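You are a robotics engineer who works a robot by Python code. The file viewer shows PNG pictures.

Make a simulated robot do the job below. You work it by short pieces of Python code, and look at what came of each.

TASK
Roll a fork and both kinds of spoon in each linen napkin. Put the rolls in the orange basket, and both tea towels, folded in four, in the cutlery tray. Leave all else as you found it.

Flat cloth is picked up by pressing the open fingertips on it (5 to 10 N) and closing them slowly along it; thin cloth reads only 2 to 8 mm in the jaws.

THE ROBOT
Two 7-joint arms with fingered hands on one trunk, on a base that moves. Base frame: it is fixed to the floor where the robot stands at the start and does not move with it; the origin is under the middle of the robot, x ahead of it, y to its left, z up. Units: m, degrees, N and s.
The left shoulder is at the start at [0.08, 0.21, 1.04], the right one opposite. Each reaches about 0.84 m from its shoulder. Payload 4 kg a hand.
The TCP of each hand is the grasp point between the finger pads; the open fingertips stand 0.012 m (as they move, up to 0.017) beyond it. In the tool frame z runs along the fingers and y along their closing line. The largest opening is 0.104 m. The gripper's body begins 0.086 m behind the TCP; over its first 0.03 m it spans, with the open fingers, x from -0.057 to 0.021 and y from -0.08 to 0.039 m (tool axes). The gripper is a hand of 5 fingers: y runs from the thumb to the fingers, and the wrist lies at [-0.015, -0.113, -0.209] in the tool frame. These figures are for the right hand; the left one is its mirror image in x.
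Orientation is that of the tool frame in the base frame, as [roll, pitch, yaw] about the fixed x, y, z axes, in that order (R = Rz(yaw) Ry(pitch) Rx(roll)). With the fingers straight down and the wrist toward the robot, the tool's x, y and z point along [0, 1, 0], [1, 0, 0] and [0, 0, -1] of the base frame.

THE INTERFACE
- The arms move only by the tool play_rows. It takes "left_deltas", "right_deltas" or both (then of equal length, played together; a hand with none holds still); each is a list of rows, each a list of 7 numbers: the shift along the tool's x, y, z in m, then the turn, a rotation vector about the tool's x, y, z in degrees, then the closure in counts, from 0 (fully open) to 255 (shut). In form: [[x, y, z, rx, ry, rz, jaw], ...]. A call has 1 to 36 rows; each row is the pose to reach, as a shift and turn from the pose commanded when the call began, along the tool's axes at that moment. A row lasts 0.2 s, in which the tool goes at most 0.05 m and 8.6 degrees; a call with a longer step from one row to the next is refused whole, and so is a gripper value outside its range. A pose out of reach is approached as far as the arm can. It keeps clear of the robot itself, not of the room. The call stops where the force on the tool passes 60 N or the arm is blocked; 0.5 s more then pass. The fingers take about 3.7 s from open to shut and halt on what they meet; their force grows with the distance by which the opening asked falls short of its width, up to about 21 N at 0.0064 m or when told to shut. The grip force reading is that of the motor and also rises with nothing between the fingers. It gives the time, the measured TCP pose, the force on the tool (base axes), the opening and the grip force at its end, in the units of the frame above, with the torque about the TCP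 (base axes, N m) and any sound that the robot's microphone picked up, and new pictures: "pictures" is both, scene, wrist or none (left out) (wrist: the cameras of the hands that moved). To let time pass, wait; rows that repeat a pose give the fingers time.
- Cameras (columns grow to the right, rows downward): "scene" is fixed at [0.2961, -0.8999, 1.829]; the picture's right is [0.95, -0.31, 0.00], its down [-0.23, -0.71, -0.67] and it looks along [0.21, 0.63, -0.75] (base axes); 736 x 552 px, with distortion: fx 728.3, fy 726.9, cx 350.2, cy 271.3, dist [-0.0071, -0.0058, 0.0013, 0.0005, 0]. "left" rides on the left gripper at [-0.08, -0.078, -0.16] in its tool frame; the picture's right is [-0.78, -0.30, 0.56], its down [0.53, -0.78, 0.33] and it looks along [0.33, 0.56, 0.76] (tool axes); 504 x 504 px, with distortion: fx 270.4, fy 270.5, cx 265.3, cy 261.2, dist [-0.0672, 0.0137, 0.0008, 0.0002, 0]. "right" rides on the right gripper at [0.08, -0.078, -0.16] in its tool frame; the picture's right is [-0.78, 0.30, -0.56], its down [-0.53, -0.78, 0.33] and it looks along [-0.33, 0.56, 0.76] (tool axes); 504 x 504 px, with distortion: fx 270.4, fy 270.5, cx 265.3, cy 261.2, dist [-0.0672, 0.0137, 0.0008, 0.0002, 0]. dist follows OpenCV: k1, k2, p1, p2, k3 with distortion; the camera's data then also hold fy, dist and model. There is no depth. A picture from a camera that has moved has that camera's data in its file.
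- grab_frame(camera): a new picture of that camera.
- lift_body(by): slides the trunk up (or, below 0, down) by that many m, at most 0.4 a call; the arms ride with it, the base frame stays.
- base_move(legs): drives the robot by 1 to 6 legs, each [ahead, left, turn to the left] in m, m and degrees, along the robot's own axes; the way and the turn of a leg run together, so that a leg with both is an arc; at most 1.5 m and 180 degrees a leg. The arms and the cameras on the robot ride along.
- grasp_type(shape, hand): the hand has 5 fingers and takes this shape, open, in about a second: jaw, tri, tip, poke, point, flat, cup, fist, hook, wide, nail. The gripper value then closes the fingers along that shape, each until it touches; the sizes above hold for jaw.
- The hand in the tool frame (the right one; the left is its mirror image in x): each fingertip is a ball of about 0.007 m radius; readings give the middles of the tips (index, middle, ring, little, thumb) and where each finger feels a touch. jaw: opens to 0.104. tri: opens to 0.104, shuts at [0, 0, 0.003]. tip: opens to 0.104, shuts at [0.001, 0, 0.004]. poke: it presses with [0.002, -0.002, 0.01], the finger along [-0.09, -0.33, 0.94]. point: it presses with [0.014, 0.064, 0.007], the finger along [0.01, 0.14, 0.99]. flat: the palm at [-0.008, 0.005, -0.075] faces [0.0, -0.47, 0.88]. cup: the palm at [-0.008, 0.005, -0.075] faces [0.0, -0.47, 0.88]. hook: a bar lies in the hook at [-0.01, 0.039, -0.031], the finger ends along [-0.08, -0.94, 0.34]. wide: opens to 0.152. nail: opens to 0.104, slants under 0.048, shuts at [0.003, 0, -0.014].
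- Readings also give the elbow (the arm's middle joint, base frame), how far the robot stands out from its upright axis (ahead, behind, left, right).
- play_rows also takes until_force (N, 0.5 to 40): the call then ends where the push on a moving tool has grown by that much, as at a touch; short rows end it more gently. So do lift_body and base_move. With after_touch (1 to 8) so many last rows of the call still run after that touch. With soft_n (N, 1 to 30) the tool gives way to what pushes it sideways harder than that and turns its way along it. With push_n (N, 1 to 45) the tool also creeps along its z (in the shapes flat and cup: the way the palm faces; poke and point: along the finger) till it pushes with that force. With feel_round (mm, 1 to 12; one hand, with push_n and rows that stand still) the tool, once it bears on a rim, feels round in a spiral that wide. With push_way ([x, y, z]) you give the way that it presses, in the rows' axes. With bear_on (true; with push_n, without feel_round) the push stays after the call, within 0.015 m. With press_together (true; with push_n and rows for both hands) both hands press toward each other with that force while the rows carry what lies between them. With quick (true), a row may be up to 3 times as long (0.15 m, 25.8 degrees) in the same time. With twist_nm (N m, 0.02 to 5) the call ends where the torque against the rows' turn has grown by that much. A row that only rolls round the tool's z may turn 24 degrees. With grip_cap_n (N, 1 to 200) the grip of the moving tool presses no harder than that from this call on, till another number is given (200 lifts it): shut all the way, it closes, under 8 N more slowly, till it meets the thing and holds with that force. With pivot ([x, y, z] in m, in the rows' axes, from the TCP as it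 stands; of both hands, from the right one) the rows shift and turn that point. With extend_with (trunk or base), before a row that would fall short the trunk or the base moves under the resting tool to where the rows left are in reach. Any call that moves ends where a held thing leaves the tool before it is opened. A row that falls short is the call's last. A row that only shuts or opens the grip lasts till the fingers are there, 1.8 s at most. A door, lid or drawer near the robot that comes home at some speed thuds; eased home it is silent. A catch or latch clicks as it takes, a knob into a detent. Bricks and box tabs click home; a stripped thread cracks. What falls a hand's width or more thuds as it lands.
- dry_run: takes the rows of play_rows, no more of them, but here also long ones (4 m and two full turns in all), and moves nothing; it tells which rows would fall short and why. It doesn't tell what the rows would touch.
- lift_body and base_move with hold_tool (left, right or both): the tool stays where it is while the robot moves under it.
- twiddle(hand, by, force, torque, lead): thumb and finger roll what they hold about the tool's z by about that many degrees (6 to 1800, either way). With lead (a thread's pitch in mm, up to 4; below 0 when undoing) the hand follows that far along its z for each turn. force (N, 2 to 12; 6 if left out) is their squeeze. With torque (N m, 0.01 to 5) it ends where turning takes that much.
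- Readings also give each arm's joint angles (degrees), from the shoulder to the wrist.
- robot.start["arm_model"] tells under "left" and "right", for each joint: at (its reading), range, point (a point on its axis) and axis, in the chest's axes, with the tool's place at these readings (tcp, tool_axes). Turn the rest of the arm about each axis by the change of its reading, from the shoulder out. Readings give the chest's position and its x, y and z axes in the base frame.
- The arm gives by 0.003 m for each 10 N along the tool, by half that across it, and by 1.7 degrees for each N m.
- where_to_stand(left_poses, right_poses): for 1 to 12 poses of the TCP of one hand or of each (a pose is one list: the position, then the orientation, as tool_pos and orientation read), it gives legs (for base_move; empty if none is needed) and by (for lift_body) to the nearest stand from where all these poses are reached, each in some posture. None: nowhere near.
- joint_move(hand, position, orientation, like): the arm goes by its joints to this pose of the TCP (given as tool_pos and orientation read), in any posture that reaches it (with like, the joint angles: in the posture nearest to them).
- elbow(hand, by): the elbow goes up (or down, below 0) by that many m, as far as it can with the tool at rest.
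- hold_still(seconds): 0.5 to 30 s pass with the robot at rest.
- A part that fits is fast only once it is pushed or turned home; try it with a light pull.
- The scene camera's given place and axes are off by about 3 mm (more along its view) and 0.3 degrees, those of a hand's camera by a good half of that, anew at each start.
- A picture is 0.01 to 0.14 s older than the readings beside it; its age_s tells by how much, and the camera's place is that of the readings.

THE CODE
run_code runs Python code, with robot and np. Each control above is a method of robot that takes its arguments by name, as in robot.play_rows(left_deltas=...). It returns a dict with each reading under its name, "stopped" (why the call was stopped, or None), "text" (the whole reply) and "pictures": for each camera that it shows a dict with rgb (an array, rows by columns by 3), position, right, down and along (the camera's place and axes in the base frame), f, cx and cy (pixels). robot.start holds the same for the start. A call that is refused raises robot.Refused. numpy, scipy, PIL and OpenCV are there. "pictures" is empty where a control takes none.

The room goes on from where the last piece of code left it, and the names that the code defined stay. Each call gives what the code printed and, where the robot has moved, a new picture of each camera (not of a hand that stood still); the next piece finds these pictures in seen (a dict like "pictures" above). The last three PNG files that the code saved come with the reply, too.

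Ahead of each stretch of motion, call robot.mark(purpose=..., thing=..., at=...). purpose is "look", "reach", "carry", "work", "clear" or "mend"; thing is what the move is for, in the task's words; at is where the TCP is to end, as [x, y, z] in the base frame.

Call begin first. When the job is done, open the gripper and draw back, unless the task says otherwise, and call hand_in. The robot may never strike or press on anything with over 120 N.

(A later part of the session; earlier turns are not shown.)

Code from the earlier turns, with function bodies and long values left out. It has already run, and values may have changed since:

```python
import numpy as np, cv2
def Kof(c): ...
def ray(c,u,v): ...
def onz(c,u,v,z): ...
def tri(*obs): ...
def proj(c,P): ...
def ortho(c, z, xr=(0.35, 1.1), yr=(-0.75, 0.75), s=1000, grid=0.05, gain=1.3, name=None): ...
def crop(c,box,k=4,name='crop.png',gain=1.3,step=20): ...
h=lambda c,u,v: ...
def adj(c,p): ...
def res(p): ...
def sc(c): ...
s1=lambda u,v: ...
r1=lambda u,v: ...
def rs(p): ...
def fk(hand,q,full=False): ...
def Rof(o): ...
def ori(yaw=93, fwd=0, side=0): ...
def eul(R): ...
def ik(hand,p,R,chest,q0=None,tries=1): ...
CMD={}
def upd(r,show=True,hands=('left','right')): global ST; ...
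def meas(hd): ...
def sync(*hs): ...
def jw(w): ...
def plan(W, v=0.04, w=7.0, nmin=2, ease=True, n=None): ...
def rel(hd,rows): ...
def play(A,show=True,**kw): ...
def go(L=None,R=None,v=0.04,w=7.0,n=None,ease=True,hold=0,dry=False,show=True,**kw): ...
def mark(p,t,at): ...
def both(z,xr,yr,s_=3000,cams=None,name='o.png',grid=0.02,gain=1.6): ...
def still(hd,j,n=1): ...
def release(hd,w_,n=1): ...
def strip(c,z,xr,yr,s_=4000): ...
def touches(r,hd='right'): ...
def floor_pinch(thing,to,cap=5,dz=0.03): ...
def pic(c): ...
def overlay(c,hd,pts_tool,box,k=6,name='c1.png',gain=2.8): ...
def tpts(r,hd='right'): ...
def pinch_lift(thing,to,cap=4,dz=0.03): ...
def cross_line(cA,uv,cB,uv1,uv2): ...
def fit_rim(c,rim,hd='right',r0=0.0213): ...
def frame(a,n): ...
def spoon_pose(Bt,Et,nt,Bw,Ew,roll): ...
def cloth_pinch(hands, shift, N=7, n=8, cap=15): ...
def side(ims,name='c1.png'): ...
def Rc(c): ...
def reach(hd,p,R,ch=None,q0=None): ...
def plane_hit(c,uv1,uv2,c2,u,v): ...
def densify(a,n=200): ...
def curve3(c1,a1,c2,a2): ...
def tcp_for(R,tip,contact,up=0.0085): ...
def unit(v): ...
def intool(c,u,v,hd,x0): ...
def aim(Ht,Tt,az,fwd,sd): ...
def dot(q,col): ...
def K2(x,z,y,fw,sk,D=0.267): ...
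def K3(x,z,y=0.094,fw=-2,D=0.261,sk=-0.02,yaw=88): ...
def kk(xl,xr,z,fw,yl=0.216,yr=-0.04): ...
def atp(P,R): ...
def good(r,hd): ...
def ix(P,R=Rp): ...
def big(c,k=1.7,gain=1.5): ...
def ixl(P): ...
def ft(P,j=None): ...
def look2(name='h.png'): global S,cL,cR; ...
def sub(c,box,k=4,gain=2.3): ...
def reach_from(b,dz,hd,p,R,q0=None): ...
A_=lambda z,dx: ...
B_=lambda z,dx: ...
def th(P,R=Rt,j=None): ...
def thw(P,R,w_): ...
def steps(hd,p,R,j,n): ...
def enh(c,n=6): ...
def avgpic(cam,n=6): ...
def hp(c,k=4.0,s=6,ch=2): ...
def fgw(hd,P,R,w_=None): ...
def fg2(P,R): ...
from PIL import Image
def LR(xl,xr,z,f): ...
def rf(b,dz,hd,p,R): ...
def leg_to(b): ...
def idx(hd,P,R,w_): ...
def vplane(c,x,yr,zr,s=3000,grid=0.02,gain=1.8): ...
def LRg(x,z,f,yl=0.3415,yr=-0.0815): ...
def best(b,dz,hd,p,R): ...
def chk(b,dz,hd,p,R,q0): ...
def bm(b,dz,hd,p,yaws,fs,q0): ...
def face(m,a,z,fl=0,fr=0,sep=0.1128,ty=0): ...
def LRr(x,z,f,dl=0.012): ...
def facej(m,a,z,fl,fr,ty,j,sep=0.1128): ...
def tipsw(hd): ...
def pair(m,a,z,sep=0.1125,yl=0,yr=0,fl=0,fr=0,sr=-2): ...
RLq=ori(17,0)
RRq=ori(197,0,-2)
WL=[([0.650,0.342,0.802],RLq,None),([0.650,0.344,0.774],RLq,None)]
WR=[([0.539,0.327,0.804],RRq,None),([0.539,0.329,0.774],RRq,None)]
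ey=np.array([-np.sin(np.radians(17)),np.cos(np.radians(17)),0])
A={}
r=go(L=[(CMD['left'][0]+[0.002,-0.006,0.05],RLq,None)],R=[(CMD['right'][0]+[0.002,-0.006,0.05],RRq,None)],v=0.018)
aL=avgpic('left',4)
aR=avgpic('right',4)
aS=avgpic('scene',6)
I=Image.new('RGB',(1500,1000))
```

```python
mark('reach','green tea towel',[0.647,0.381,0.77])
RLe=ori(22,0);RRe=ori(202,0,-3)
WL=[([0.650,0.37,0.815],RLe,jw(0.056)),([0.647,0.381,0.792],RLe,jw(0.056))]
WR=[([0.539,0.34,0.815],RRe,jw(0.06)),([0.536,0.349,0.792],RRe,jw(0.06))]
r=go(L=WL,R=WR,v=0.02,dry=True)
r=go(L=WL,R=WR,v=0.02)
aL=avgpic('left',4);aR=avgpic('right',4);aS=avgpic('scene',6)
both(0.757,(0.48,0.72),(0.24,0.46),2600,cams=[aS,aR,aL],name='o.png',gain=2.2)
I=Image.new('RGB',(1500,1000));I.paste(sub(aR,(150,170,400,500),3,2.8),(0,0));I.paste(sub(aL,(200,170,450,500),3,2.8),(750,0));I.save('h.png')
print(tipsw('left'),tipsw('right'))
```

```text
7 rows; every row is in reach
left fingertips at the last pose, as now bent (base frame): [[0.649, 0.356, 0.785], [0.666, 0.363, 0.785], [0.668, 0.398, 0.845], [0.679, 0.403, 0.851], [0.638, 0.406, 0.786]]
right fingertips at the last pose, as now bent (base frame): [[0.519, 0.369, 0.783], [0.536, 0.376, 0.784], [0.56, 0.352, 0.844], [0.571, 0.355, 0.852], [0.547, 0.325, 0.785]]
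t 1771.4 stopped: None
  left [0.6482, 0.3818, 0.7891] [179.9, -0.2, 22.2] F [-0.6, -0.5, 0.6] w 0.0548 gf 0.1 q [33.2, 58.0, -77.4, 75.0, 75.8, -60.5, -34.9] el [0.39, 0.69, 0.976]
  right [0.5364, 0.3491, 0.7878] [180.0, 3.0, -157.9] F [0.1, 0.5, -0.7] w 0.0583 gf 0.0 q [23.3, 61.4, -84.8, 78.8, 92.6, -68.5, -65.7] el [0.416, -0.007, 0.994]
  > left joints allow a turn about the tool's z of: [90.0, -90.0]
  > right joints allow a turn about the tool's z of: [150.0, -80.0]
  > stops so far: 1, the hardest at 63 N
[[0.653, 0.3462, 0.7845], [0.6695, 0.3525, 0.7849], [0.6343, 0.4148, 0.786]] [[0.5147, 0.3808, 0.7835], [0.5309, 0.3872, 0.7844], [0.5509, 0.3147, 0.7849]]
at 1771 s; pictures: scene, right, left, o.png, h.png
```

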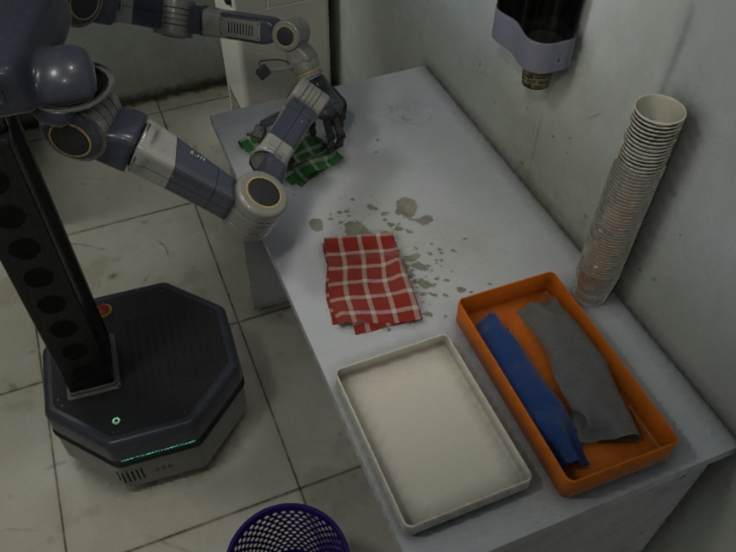

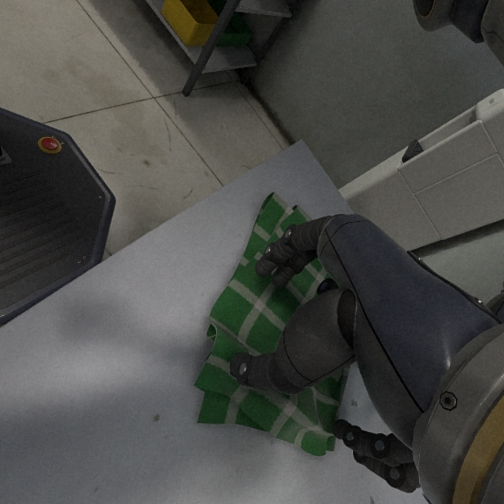

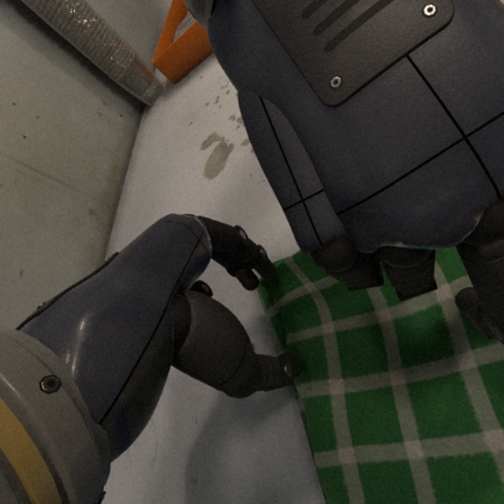

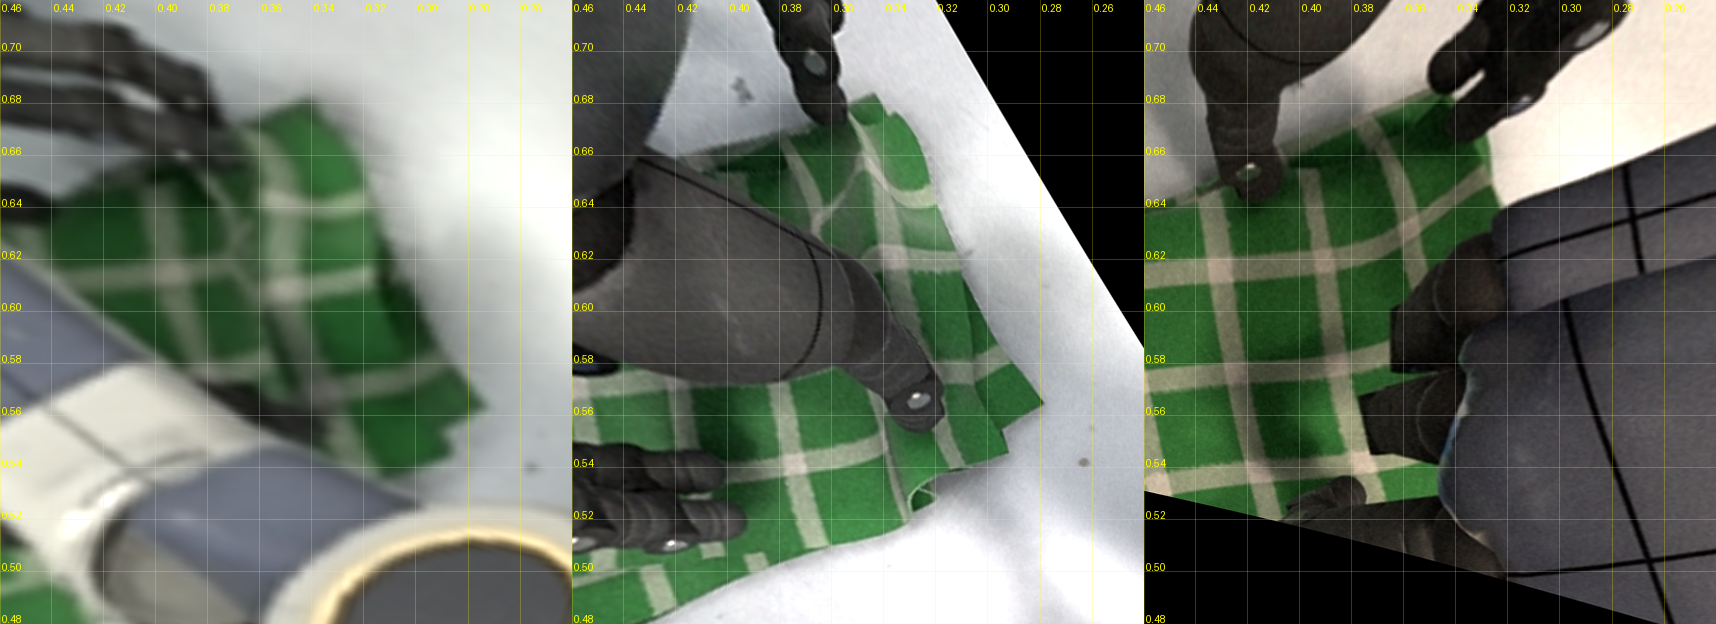

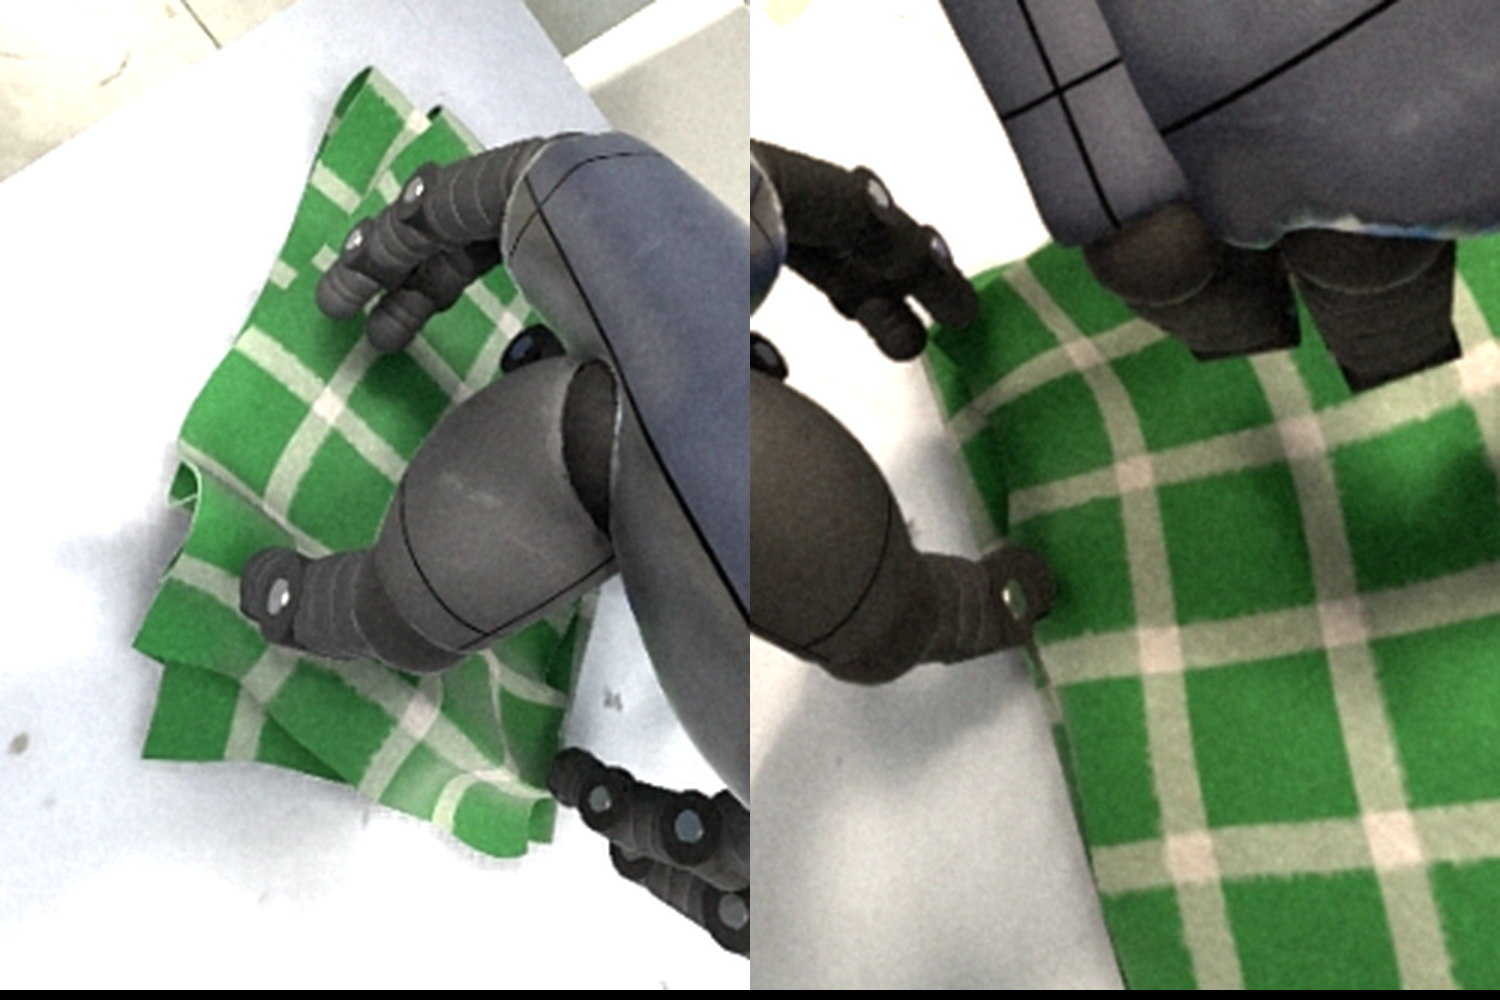

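```python
r=go(L=[([0.648,0.380,0.772],RLe,None)],R=[([0.5395,0.349,0.771],RRe,None)],v=0.012,show=False)
r=cloth_pinch(['left','right'],[0,0,0],N=8,n=12,cap=20)
print(good(r,'left'),good(r,'right'))
sync()
if not r['stopped'] and good(r,'left')[0]>0.012 and good(r,'right')[0]>0.012:
    mark('carry','green tea towel',[0.66,-0.44,0.775])
    pl=CMD['left'][0].copy();pr=CMD['right'][0].copy()
    r=go(L=[(pl+[-0.002,0.006,0.045],RLe,None)],R=[(pr+[-0.002,0.006,0.045],RRe,None)],v=0.012)
    print(good(r,'left'),good(r,'right'))
aL=avgpic('left',4);aR=avgpic('right',4);aS=avgpic('scene',6)
I=Image.new('RGB',(1500,1000));I.paste(sub(aR,(150,170,400,500),3,2.8),(0,0));I.paste(sub(aL,(200,170,450,500),3,2.8),(750,0));I.save('h.png')
sub(aS,(230,90,370,220),6,1.8).save('s.png')
```

```text
t 1773.8 stopped: None
  left [0.6486, 0.3804, 0.7653] [179.8, -0.3, 22.2] F [-0.3, -0.9, 7.2] w 0.0552 gf 0.0 q [32.5, 55.5, -77.8, 72.2, 75.0, -58.3, -37.6] el [0.385, 0.683, 0.966]
  right [0.54, 0.35, 0.7656] [-180.0, 3.2, -157.9] F [-1.5, -1.1, 7.4] w 0.0594 gf 0.1 q [22.4, 59.1, -85.1, 75.3, 91.6, -67.3, -68.8] el [0.413, -0.001, 0.983]
  > left_mean force: [-0.47, -0.32, 4.48]
  > right_mean force: [-0.61, -0.08, 5.56]
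  > left joints allow a turn about the tool's z of: [80.0, -90.0]
  > right joints allow a turn about the tool's z of: [160.0, -80.0]
  > stops so far: 1, the hardest at 63 N
t 1778.7 stopped: None
  left [0.6493, 0.3797, 0.7635] [179.9, -0.2, 22.1] F [0.7, -0.9, 8.8] w 0.0055 gf 20.0 q [32.1, 55.4, -77.7, 71.7, 75.0, -58.2, -37.8] el [0.386, 0.682, 0.965]
  right [0.5403, 0.3499, 0.7654] [179.7, 3.2, -158.0] F [-0.5, -0.2, 8.2] w 0.0101 gf 19.8 q [22.5, 58.8, -84.8, 75.3, 91.6, -67.3, -69.0] el [0.412, -0.001, 0.982]
  > left_mean force: [-0.07, -1.15, 7.79]
  > right_mean force: [-0.67, -0.11, 7.73]
  > left joints allow a turn about the tool's z of: [80.0, -90.0]
  > right joints allow a turn about the tool's z of: [160.0, -80.0]
  > stops so far: 1, the hardest at 63 N
left [[-0.0083, 0.0075, 0.0026], [0.0096, 0.0052, 0.0009], [0.0252, -0.0049, -0.0666], [0.0371, -0.0056, -0.0699], [-0.0008, 0.0034, -0.002]]
right [[0.0082, 0.0111, 0.0024], [-0.0079, 0.0123, 0.0037], [-0.0242, -0.0043, -0.0654], [-0.0363, -0.0043, -0.0713], [-0.0008, -0.0063, 0.0017]]
(0.0097, 0.0097) (0.0196, 0.0196)
at 1779 s; pictures: scene, right, left, h.png, s.png
```

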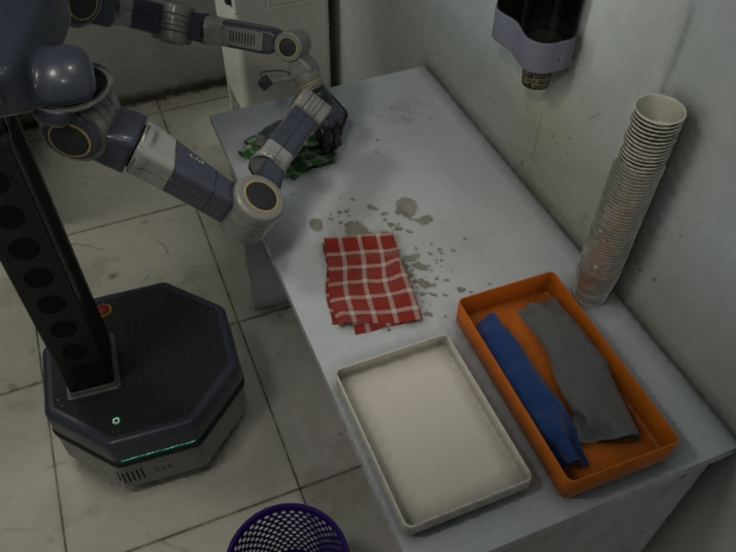

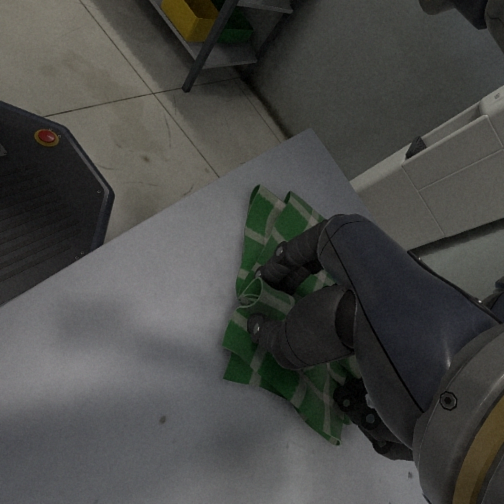

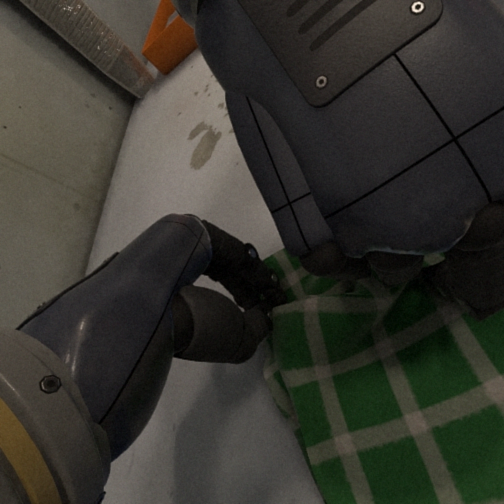

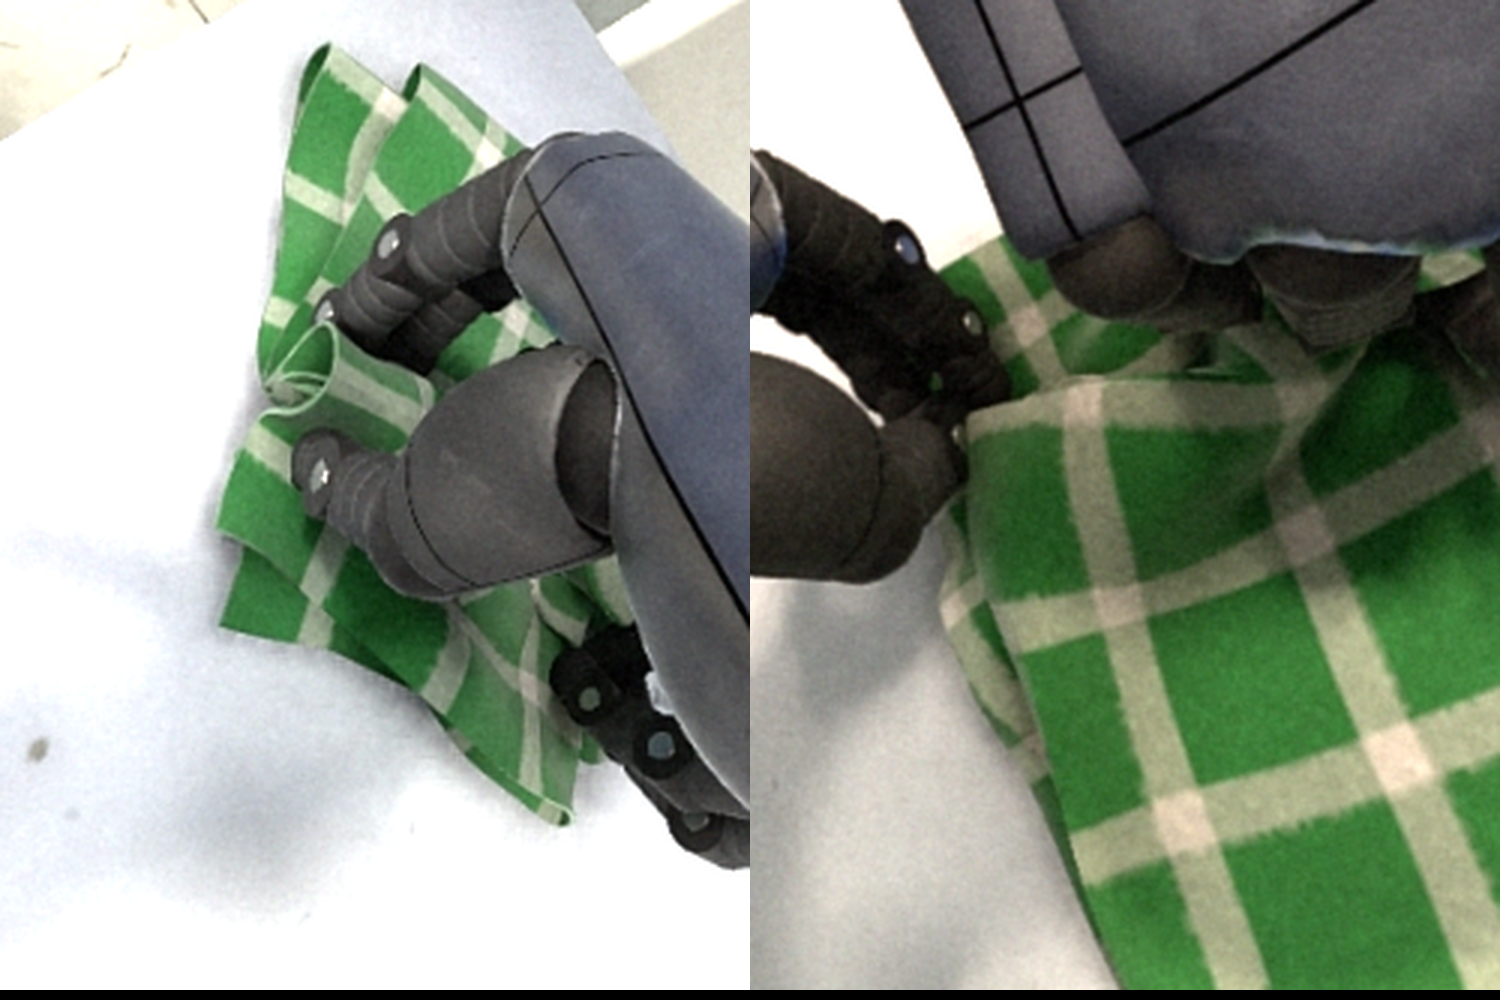

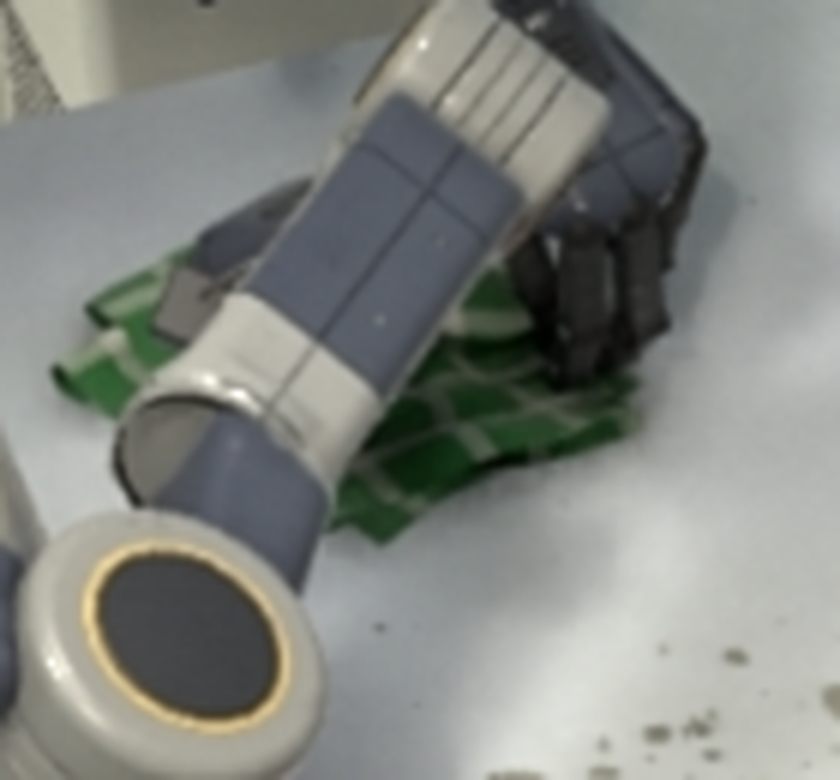

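```python
mark('mend','green tea towel',[0.635,0.376,0.77])
p,R=CMD['left']
a=[(p+np.array([0.001,0,0.004])*(i+1),R,255+(jw(0.03)-255)*(i+1)/3) for i in range(3)]
r=play({'left':a},show=False)
RLe2=ori(22,0,-10)
r=go(L=[([0.648,0.38,0.80],ori(22,0,-6),jw(0.05))],v=0.012)
aL=avgpic('left',4);aR=avgpic('right',4);aS=avgpic('scene',6)
both(0.760,(0.48,0.72),(0.26,0.48),2600,cams=[aS,aR,aL],name='o.png',gain=2.2)
I=Image.new('RGB',(1500,1000));I.paste(sub(aR,(150,170,400,500),3,2.8),(0,0));I.paste(sub(aL,(200,170,450,500),3,2.8),(750,0));I.save('h.png')
print(tipsw('left'),tipsw('right'))
```

```text
t 1781.8 stopped: None
  left [0.6472, 0.3819, 0.7971] [-179.7, 5.7, 21.7] F [-1.2, 0.5, -0.7] w 0.0477 gf 0.1 q [30.5, 59.0, -73.5, 69.7, 81.4, -65.8, -37.3] el [0.399, 0.681, 0.98]
  > left joints allow a turn about the tool's z of: [70.0, -110.0]
  > stops so far: 1, the hardest at 63 N
[[0.6506, 0.3487, 0.7939], [0.6667, 0.3553, 0.7923], [0.635, 0.4116, 0.7951]] [[0.5286, 0.3571, 0.761], [0.5444, 0.3636, 0.7639], [0.5451, 0.3434, 0.7648]]
at 1782 s; pictures: scene, left, o.png, h.png
```

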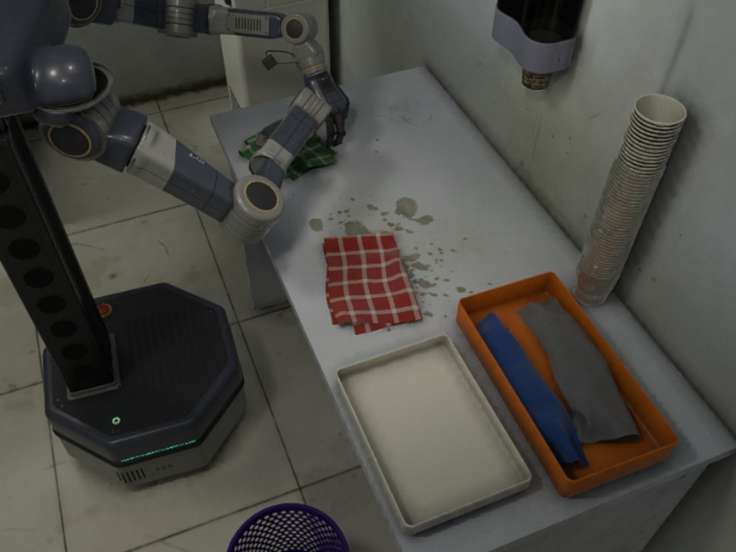

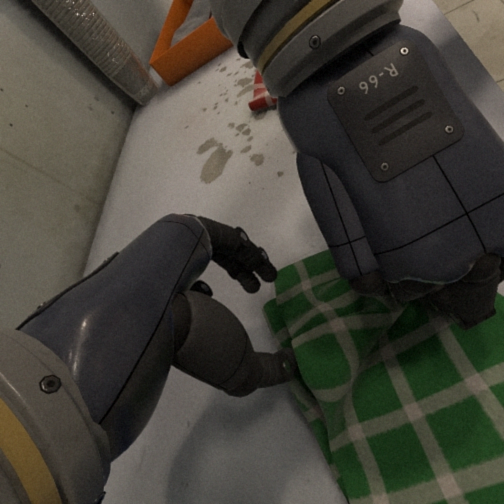

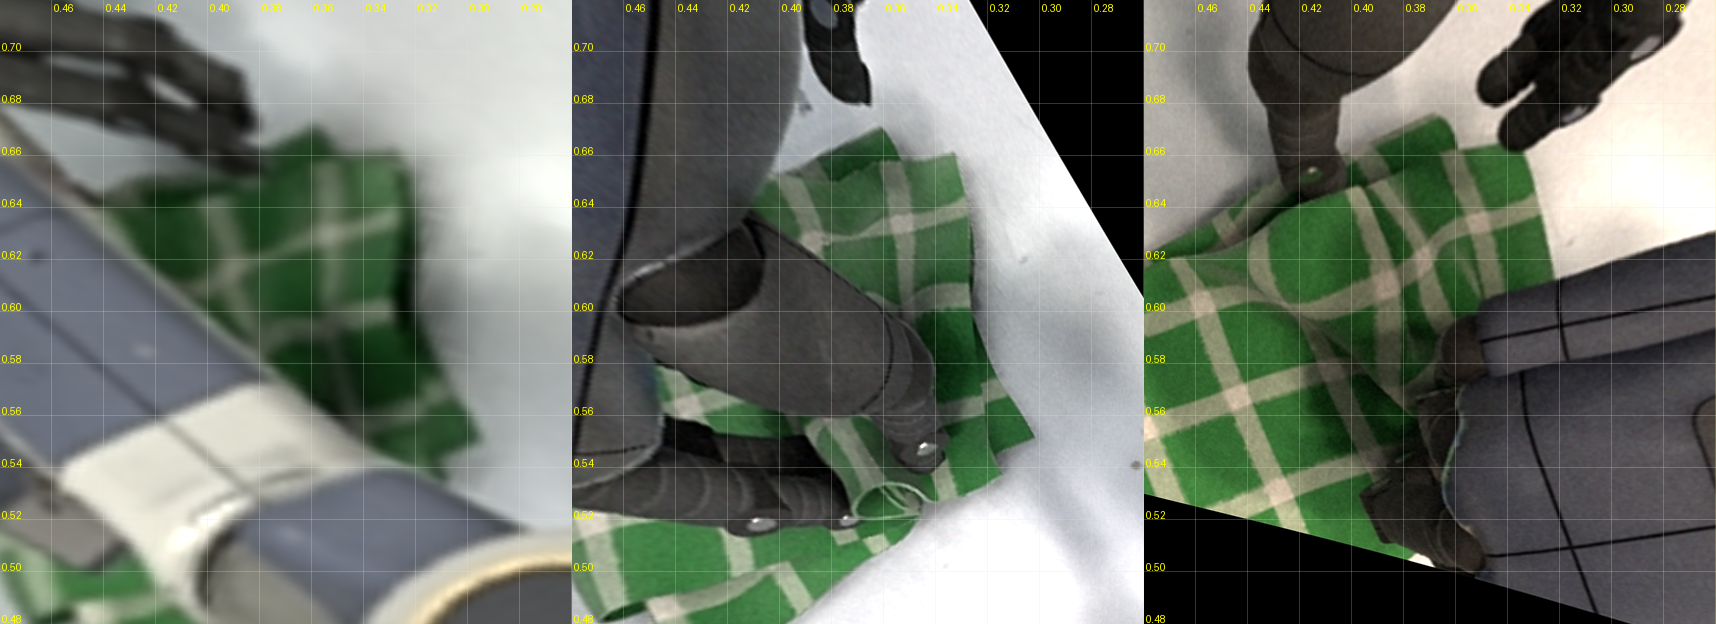

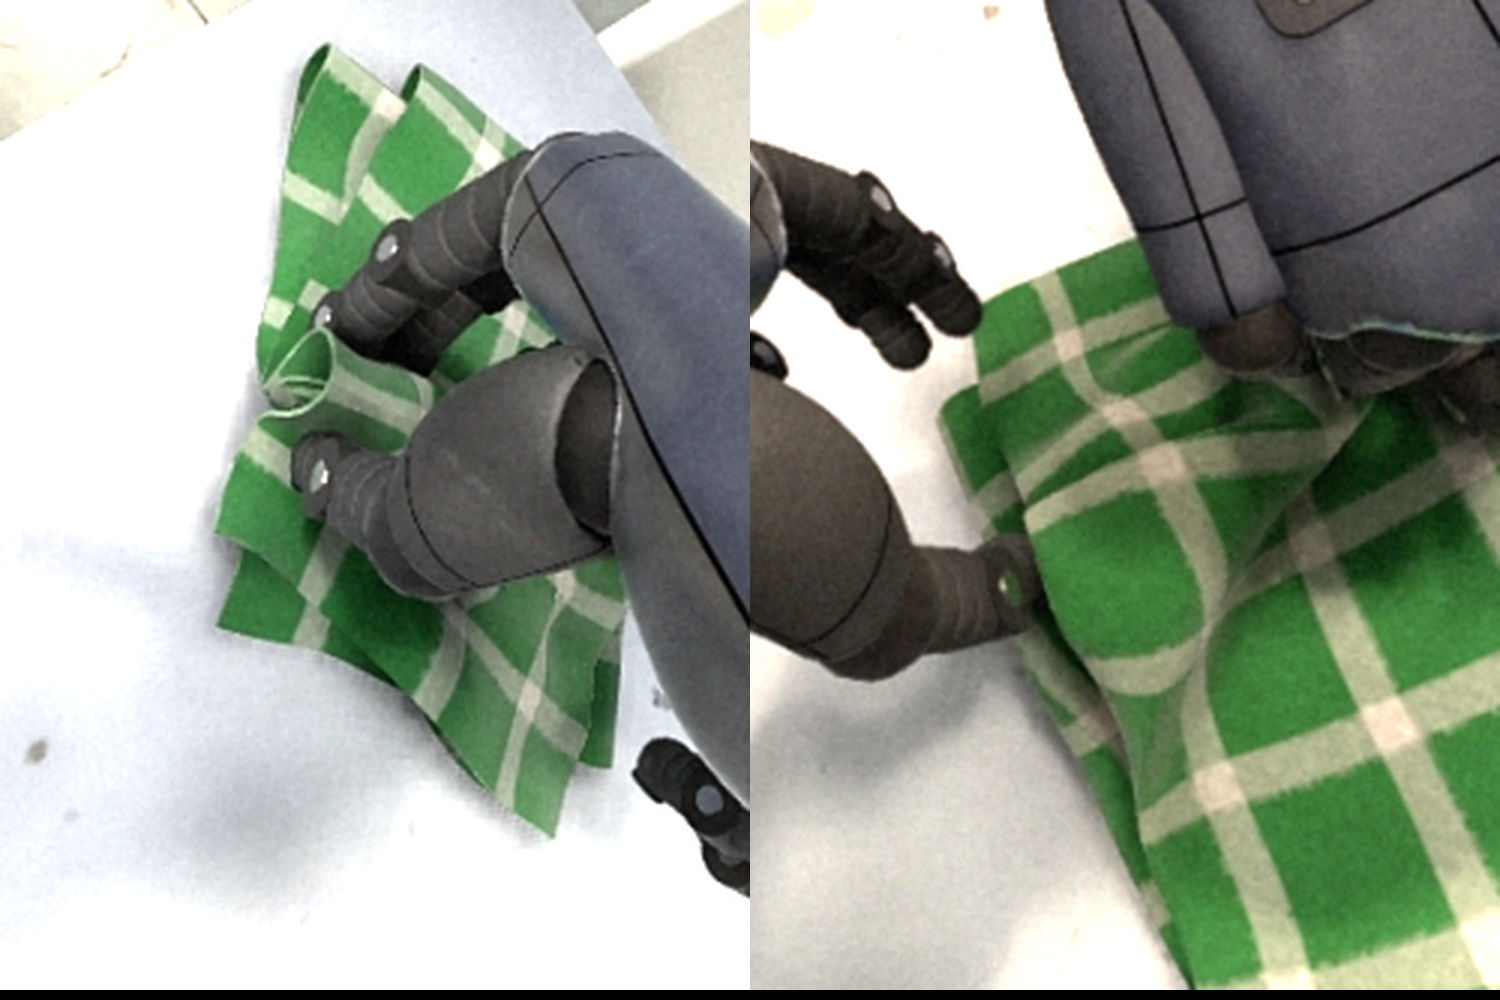

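```python
pr=CMD['right'][0].copy()
for sl,sr in ((-8,-8),(-12,-10),(-15,-13)):
    RLe2=ori(22,0,sl);RRe2=ori(202,0,sr)
    WL=[([0.635,0.40,0.812],RLe2,jw(0.062)),([0.615,0.404,0.805],RLe2,jw(0.062)),([0.615,0.404,0.766],RLe2,jw(0.062))]
    WR=[(pr+[0,0,0.001],RRe2,None)]*3
    r=go(L=WL,R=WR,v=0.012,dry=True)
```

```text
10 rows; every row is in reach
left fingertips at the last pose, as now bent (base frame): [[0.618, 0.373, 0.76], [0.634, 0.379, 0.758], [0.642, 0.424, 0.815], [0.653, 0.43, 0.819], [0.602, 0.436, 0.76]]
right fingertips at the last pose, as now bent (base frame): [[0.53, 0.357, 0.757], [0.545, 0.363, 0.76], [0.556, 0.352, 0.831], [0.567, 0.356, 0.837], [0.545, 0.343, 0.761]]
10 rows; every row is in reach
left fingertips at the last pose, as now bent (base frame): [[0.618, 0.373, 0.761], [0.634, 0.379, 0.757], [0.646, 0.426, 0.813], [0.656, 0.431, 0.816], [0.602, 0.436, 0.76]]
right fingertips at the last pose, as now bent (base frame): [[0.53, 0.357, 0.756], [0.545, 0.363, 0.76], [0.554, 0.351, 0.831], [0.565, 0.355, 0.838], [0.545, 0.343, 0.761]]
10 rows; every row is in reach
left fingertips at the last pose, as now bent (base frame): [[0.618, 0.373, 0.761], [0.634, 0.379, 0.757], [0.648, 0.427, 0.811], [0.659, 0.432, 0.814], [0.602, 0.436, 0.76]]
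right fingertips at the last pose, as now bent (base frame): [[0.53, 0.357, 0.756], [0.545, 0.363, 0.761], [0.551, 0.35, 0.832], [0.561, 0.353, 0.839], [0.545, 0.343, 0.761]]
at 1782 s; pictures: scene
```

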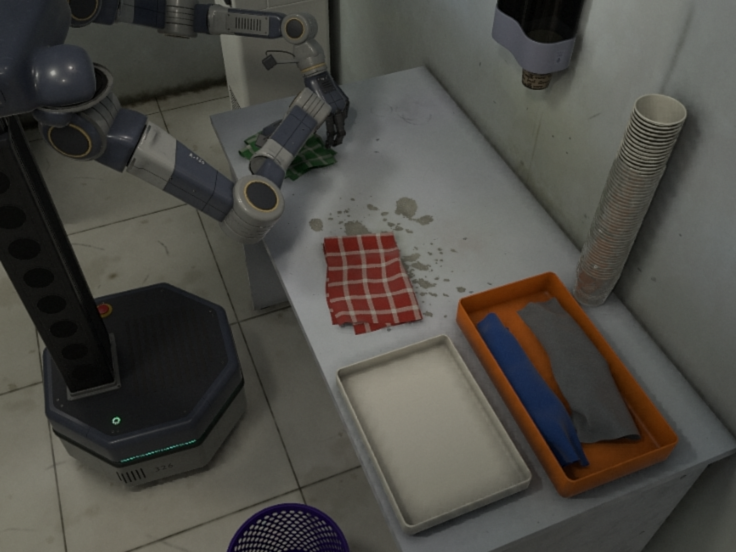

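```python
RLe2=ori(22,0,-9);RRe2=ori(202,0,-9)
WL=[([0.635,0.40,0.812],RLe2,jw(0.066)),([0.615,0.404,0.808],RLe2,jw(0.066)),([0.615,0.404,0.778],RLe2,jw(0.066))]
WR=[(pr+[0,0,0.002],RRe2,None)]*3
r=go(L=WL,R=WR,v=0.014)
aL=avgpic('left',4);aR=avgpic('right',4);aS=avgpic('scene',6)
I=Image.new('RGB',(1500,1000));I.paste(sub(aR,(150,170,400,500),3,2.8),(0,0));I.paste(sub(aL,(200,170,450,500),3,2.8),(750,0));I.save('h.png')
print(tipsw('left'),tipsw('right'))
```

```text
t 1783.9 stopped: None
  left [0.6143, 0.4061, 0.7747] [-179.5, 8.7, 21.8] F [-0.5, -0.2, 0.4] w 0.0653 gf 0.0 q [37.8, 54.4, -76.1, 74.2, 81.3, -67.4, -39.0] el [0.368, 0.698, 0.96]
  right [0.5398, 0.3503, 0.7661] [-179.9, 9.0, -158.1] F [-1.7, 0.0, 6.6] w 0.0084 gf 19.9 q [26.2, 57.2, -86.5, 81.1, 86.8, -63.2, -68.8] el [0.4, -0.014, 0.975]
  > left joints allow a turn about the tool's z of: [90.0, -210.0]
  > right joints allow a turn about the tool's z of: [170.0, -130.0]
  > stops so far: 1, the hardest at 63 N
[[0.6201, 0.3658, 0.7714], [0.6367, 0.3717, 0.7693], [0.5991, 0.4444, 0.7719]] [[0.5285, 0.3562, 0.7607], [0.5433, 0.3636, 0.7642], [0.5436, 0.3433, 0.7646]]
at 1784 s; pictures: scene, right, left, h.png
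```

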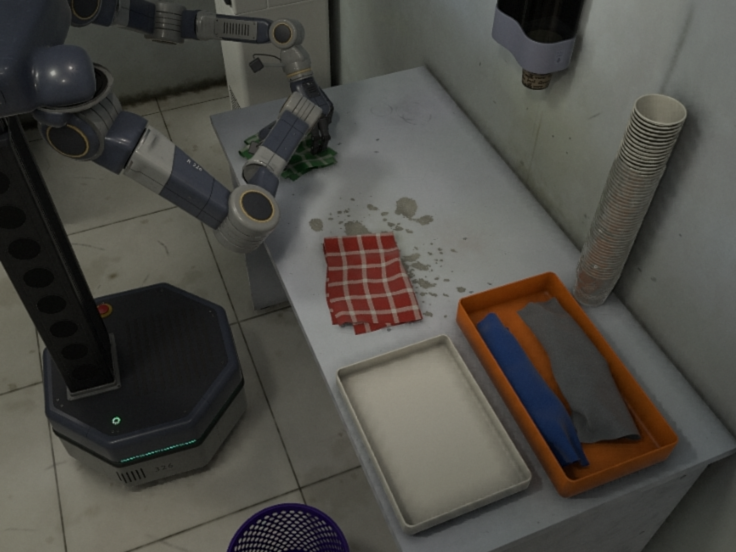

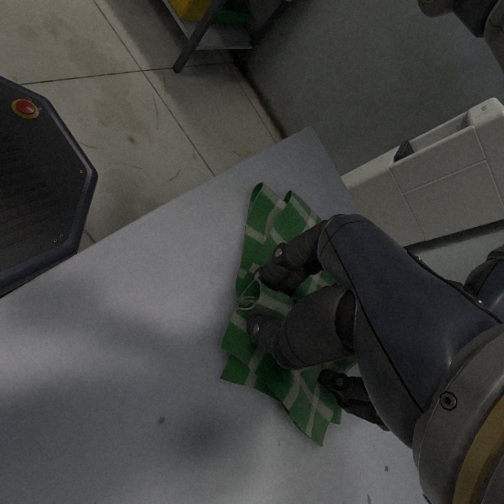

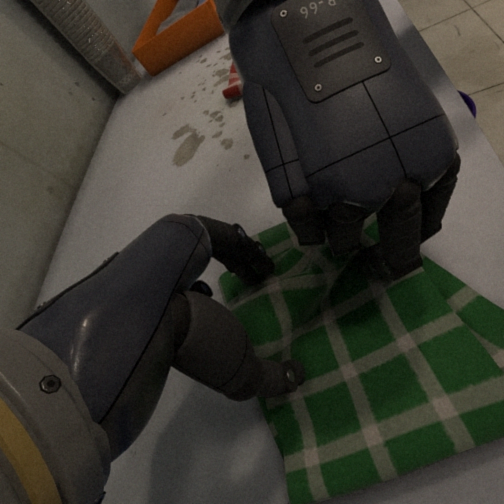

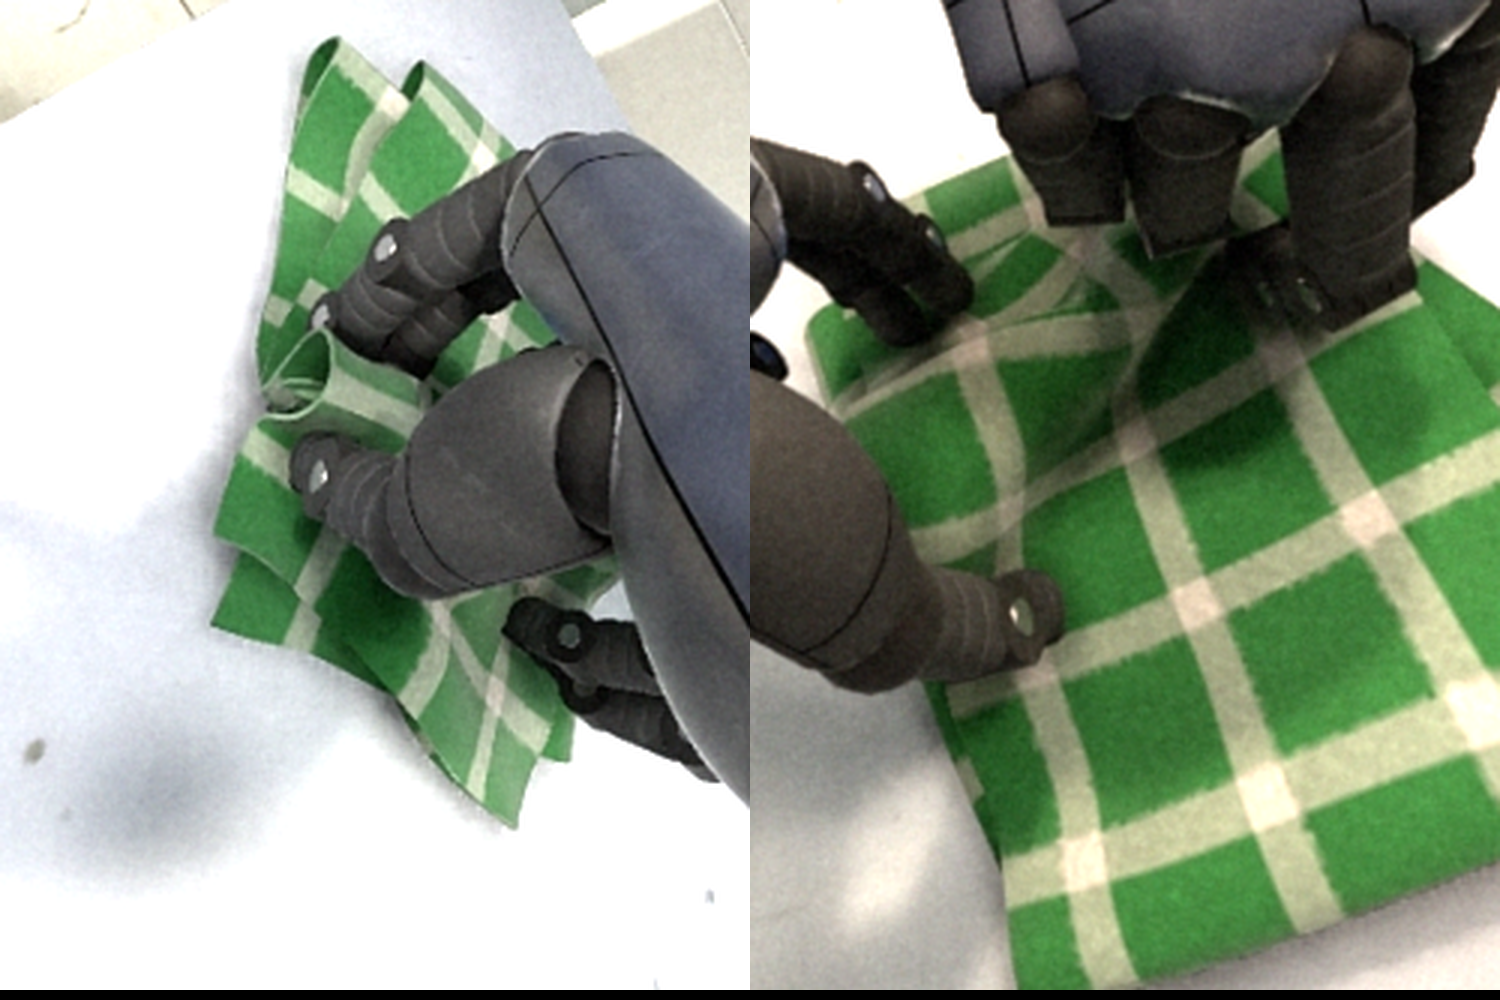

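```python
ey=np.array([-np.sin(np.radians(22)),np.cos(np.radians(22)),0])
r=go(L=[([0.6165,0.399,0.771],RLe2,jw(0.054))],v=0.012,show=False,hold=1)
r=cloth_pinch(['left'],-ey*0.012,N=8,n=11,cap=20)
print(good(r,'left'),good(r,'right'))
sync('left')
if not r['stopped'] and good(r,'left')[0]>0.012 and good(r,'right')[0]>0.012:
    mark('carry','green tea towel',[0.66,-0.44,0.775])
    pl=CMD['left'][0].copy();pr=CMD['right'][0].copy()
    r=go(L=[(pl+[-0.002,0.006,0.05],RLe2,None)],R=[(pr+[-0.002,0.006,0.048],RRe2,None)],v=0.012)
    print(good(r,'left'),good(r,'right'))
aL=avgpic('left',4);aR=avgpic('right',4);aS=avgpic('scene',6)
I=Image.new('RGB',(1500,1000));I.paste(sub(aR,(150,170,400,500),3,2.8),(0,0));I.paste(sub(aL,(200,170,450,500),3,2.8),(750,0));I.save('h.png')
sub(aS,(230,90,370,220),6,1.8).save('s.png')
```

```text
t 1786.7 stopped: None
  left [0.6157, 0.3995, 0.7646] [179.9, 8.7, 21.9] F [1.4, -1.1, 9.3] w 0.029 gf 1.1 q [36.8, 53.2, -76.0, 72.7, 80.9, -65.9, -40.0] el [0.368, 0.693, 0.955]
  > left_mean force: [0.78, -0.84, 6.49]
  > right_mean force: [-1.25, 0.3, 6.27]
  > left joints allow a turn about the tool's z of: [80.0, -120.0]
  > stops so far: 1, the hardest at 63 N
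t 1789.8 stopped: None
  left [0.6195, 0.3889, 0.7646] [-179.8, 8.9, 21.7] F [-2.4, 1.9, 8.4] w 0.011 gf 19.9 q [34.2, 53.7, -75.3, 71.1, 80.8, -65.6, -39.2] el [0.376, 0.686, 0.957]
  > left_mean force: [-2.93, 1.76, 9.51]
  > right_mean force: [-0.39, 0.22, 6.05]
  > left joints allow a turn about the tool's z of: [80.0, -110.0]
  > stops so far: 1, the hardest at 63 N
left [[-0.0086, 0.0129, 0.004], [0.0087, 0.0108, 0.0031], [0.0257, -0.0034, -0.0648], [0.0373, -0.0048, -0.0709], [-0.0033, -0.0045, 0.0003]]
(0.0186, 0.0186) (0.0202, 0.0202)
t 1791.5 stopped: None
  left [0.6176, 0.3955, 0.8105] [-179.6, 9.0, 22.4] F [-1.4, -0.3, -1.5] w 0.0066 gf 20.0 q [35.9, 57.2, -72.9, 76.8, 81.3, -70.5, -33.8] el [0.38, 0.697, 0.97]
  right [0.5381, 0.3557, 0.8112] [-179.7, 9.0, -158.0] F [-0.7, -0.2, -2.0] w 0.0077 gf 20.2 q [25.4, 62.2, -83.9, 85.5, 88.6, -66.2, -62.7] el [0.413, -0.016, 0.996]
  > left joints allow a turn about the tool's z of: [90.0, -110.0]
  > right joints allow a turn about the tool's z of: [150.0, -130.0]
  > stops so far: 1, the hardest at 63 N
(0.0182, 0.0182) (0.0202, 0.0202)
at 1792 s; pictures: scene, right, left, h.png, s.png
```

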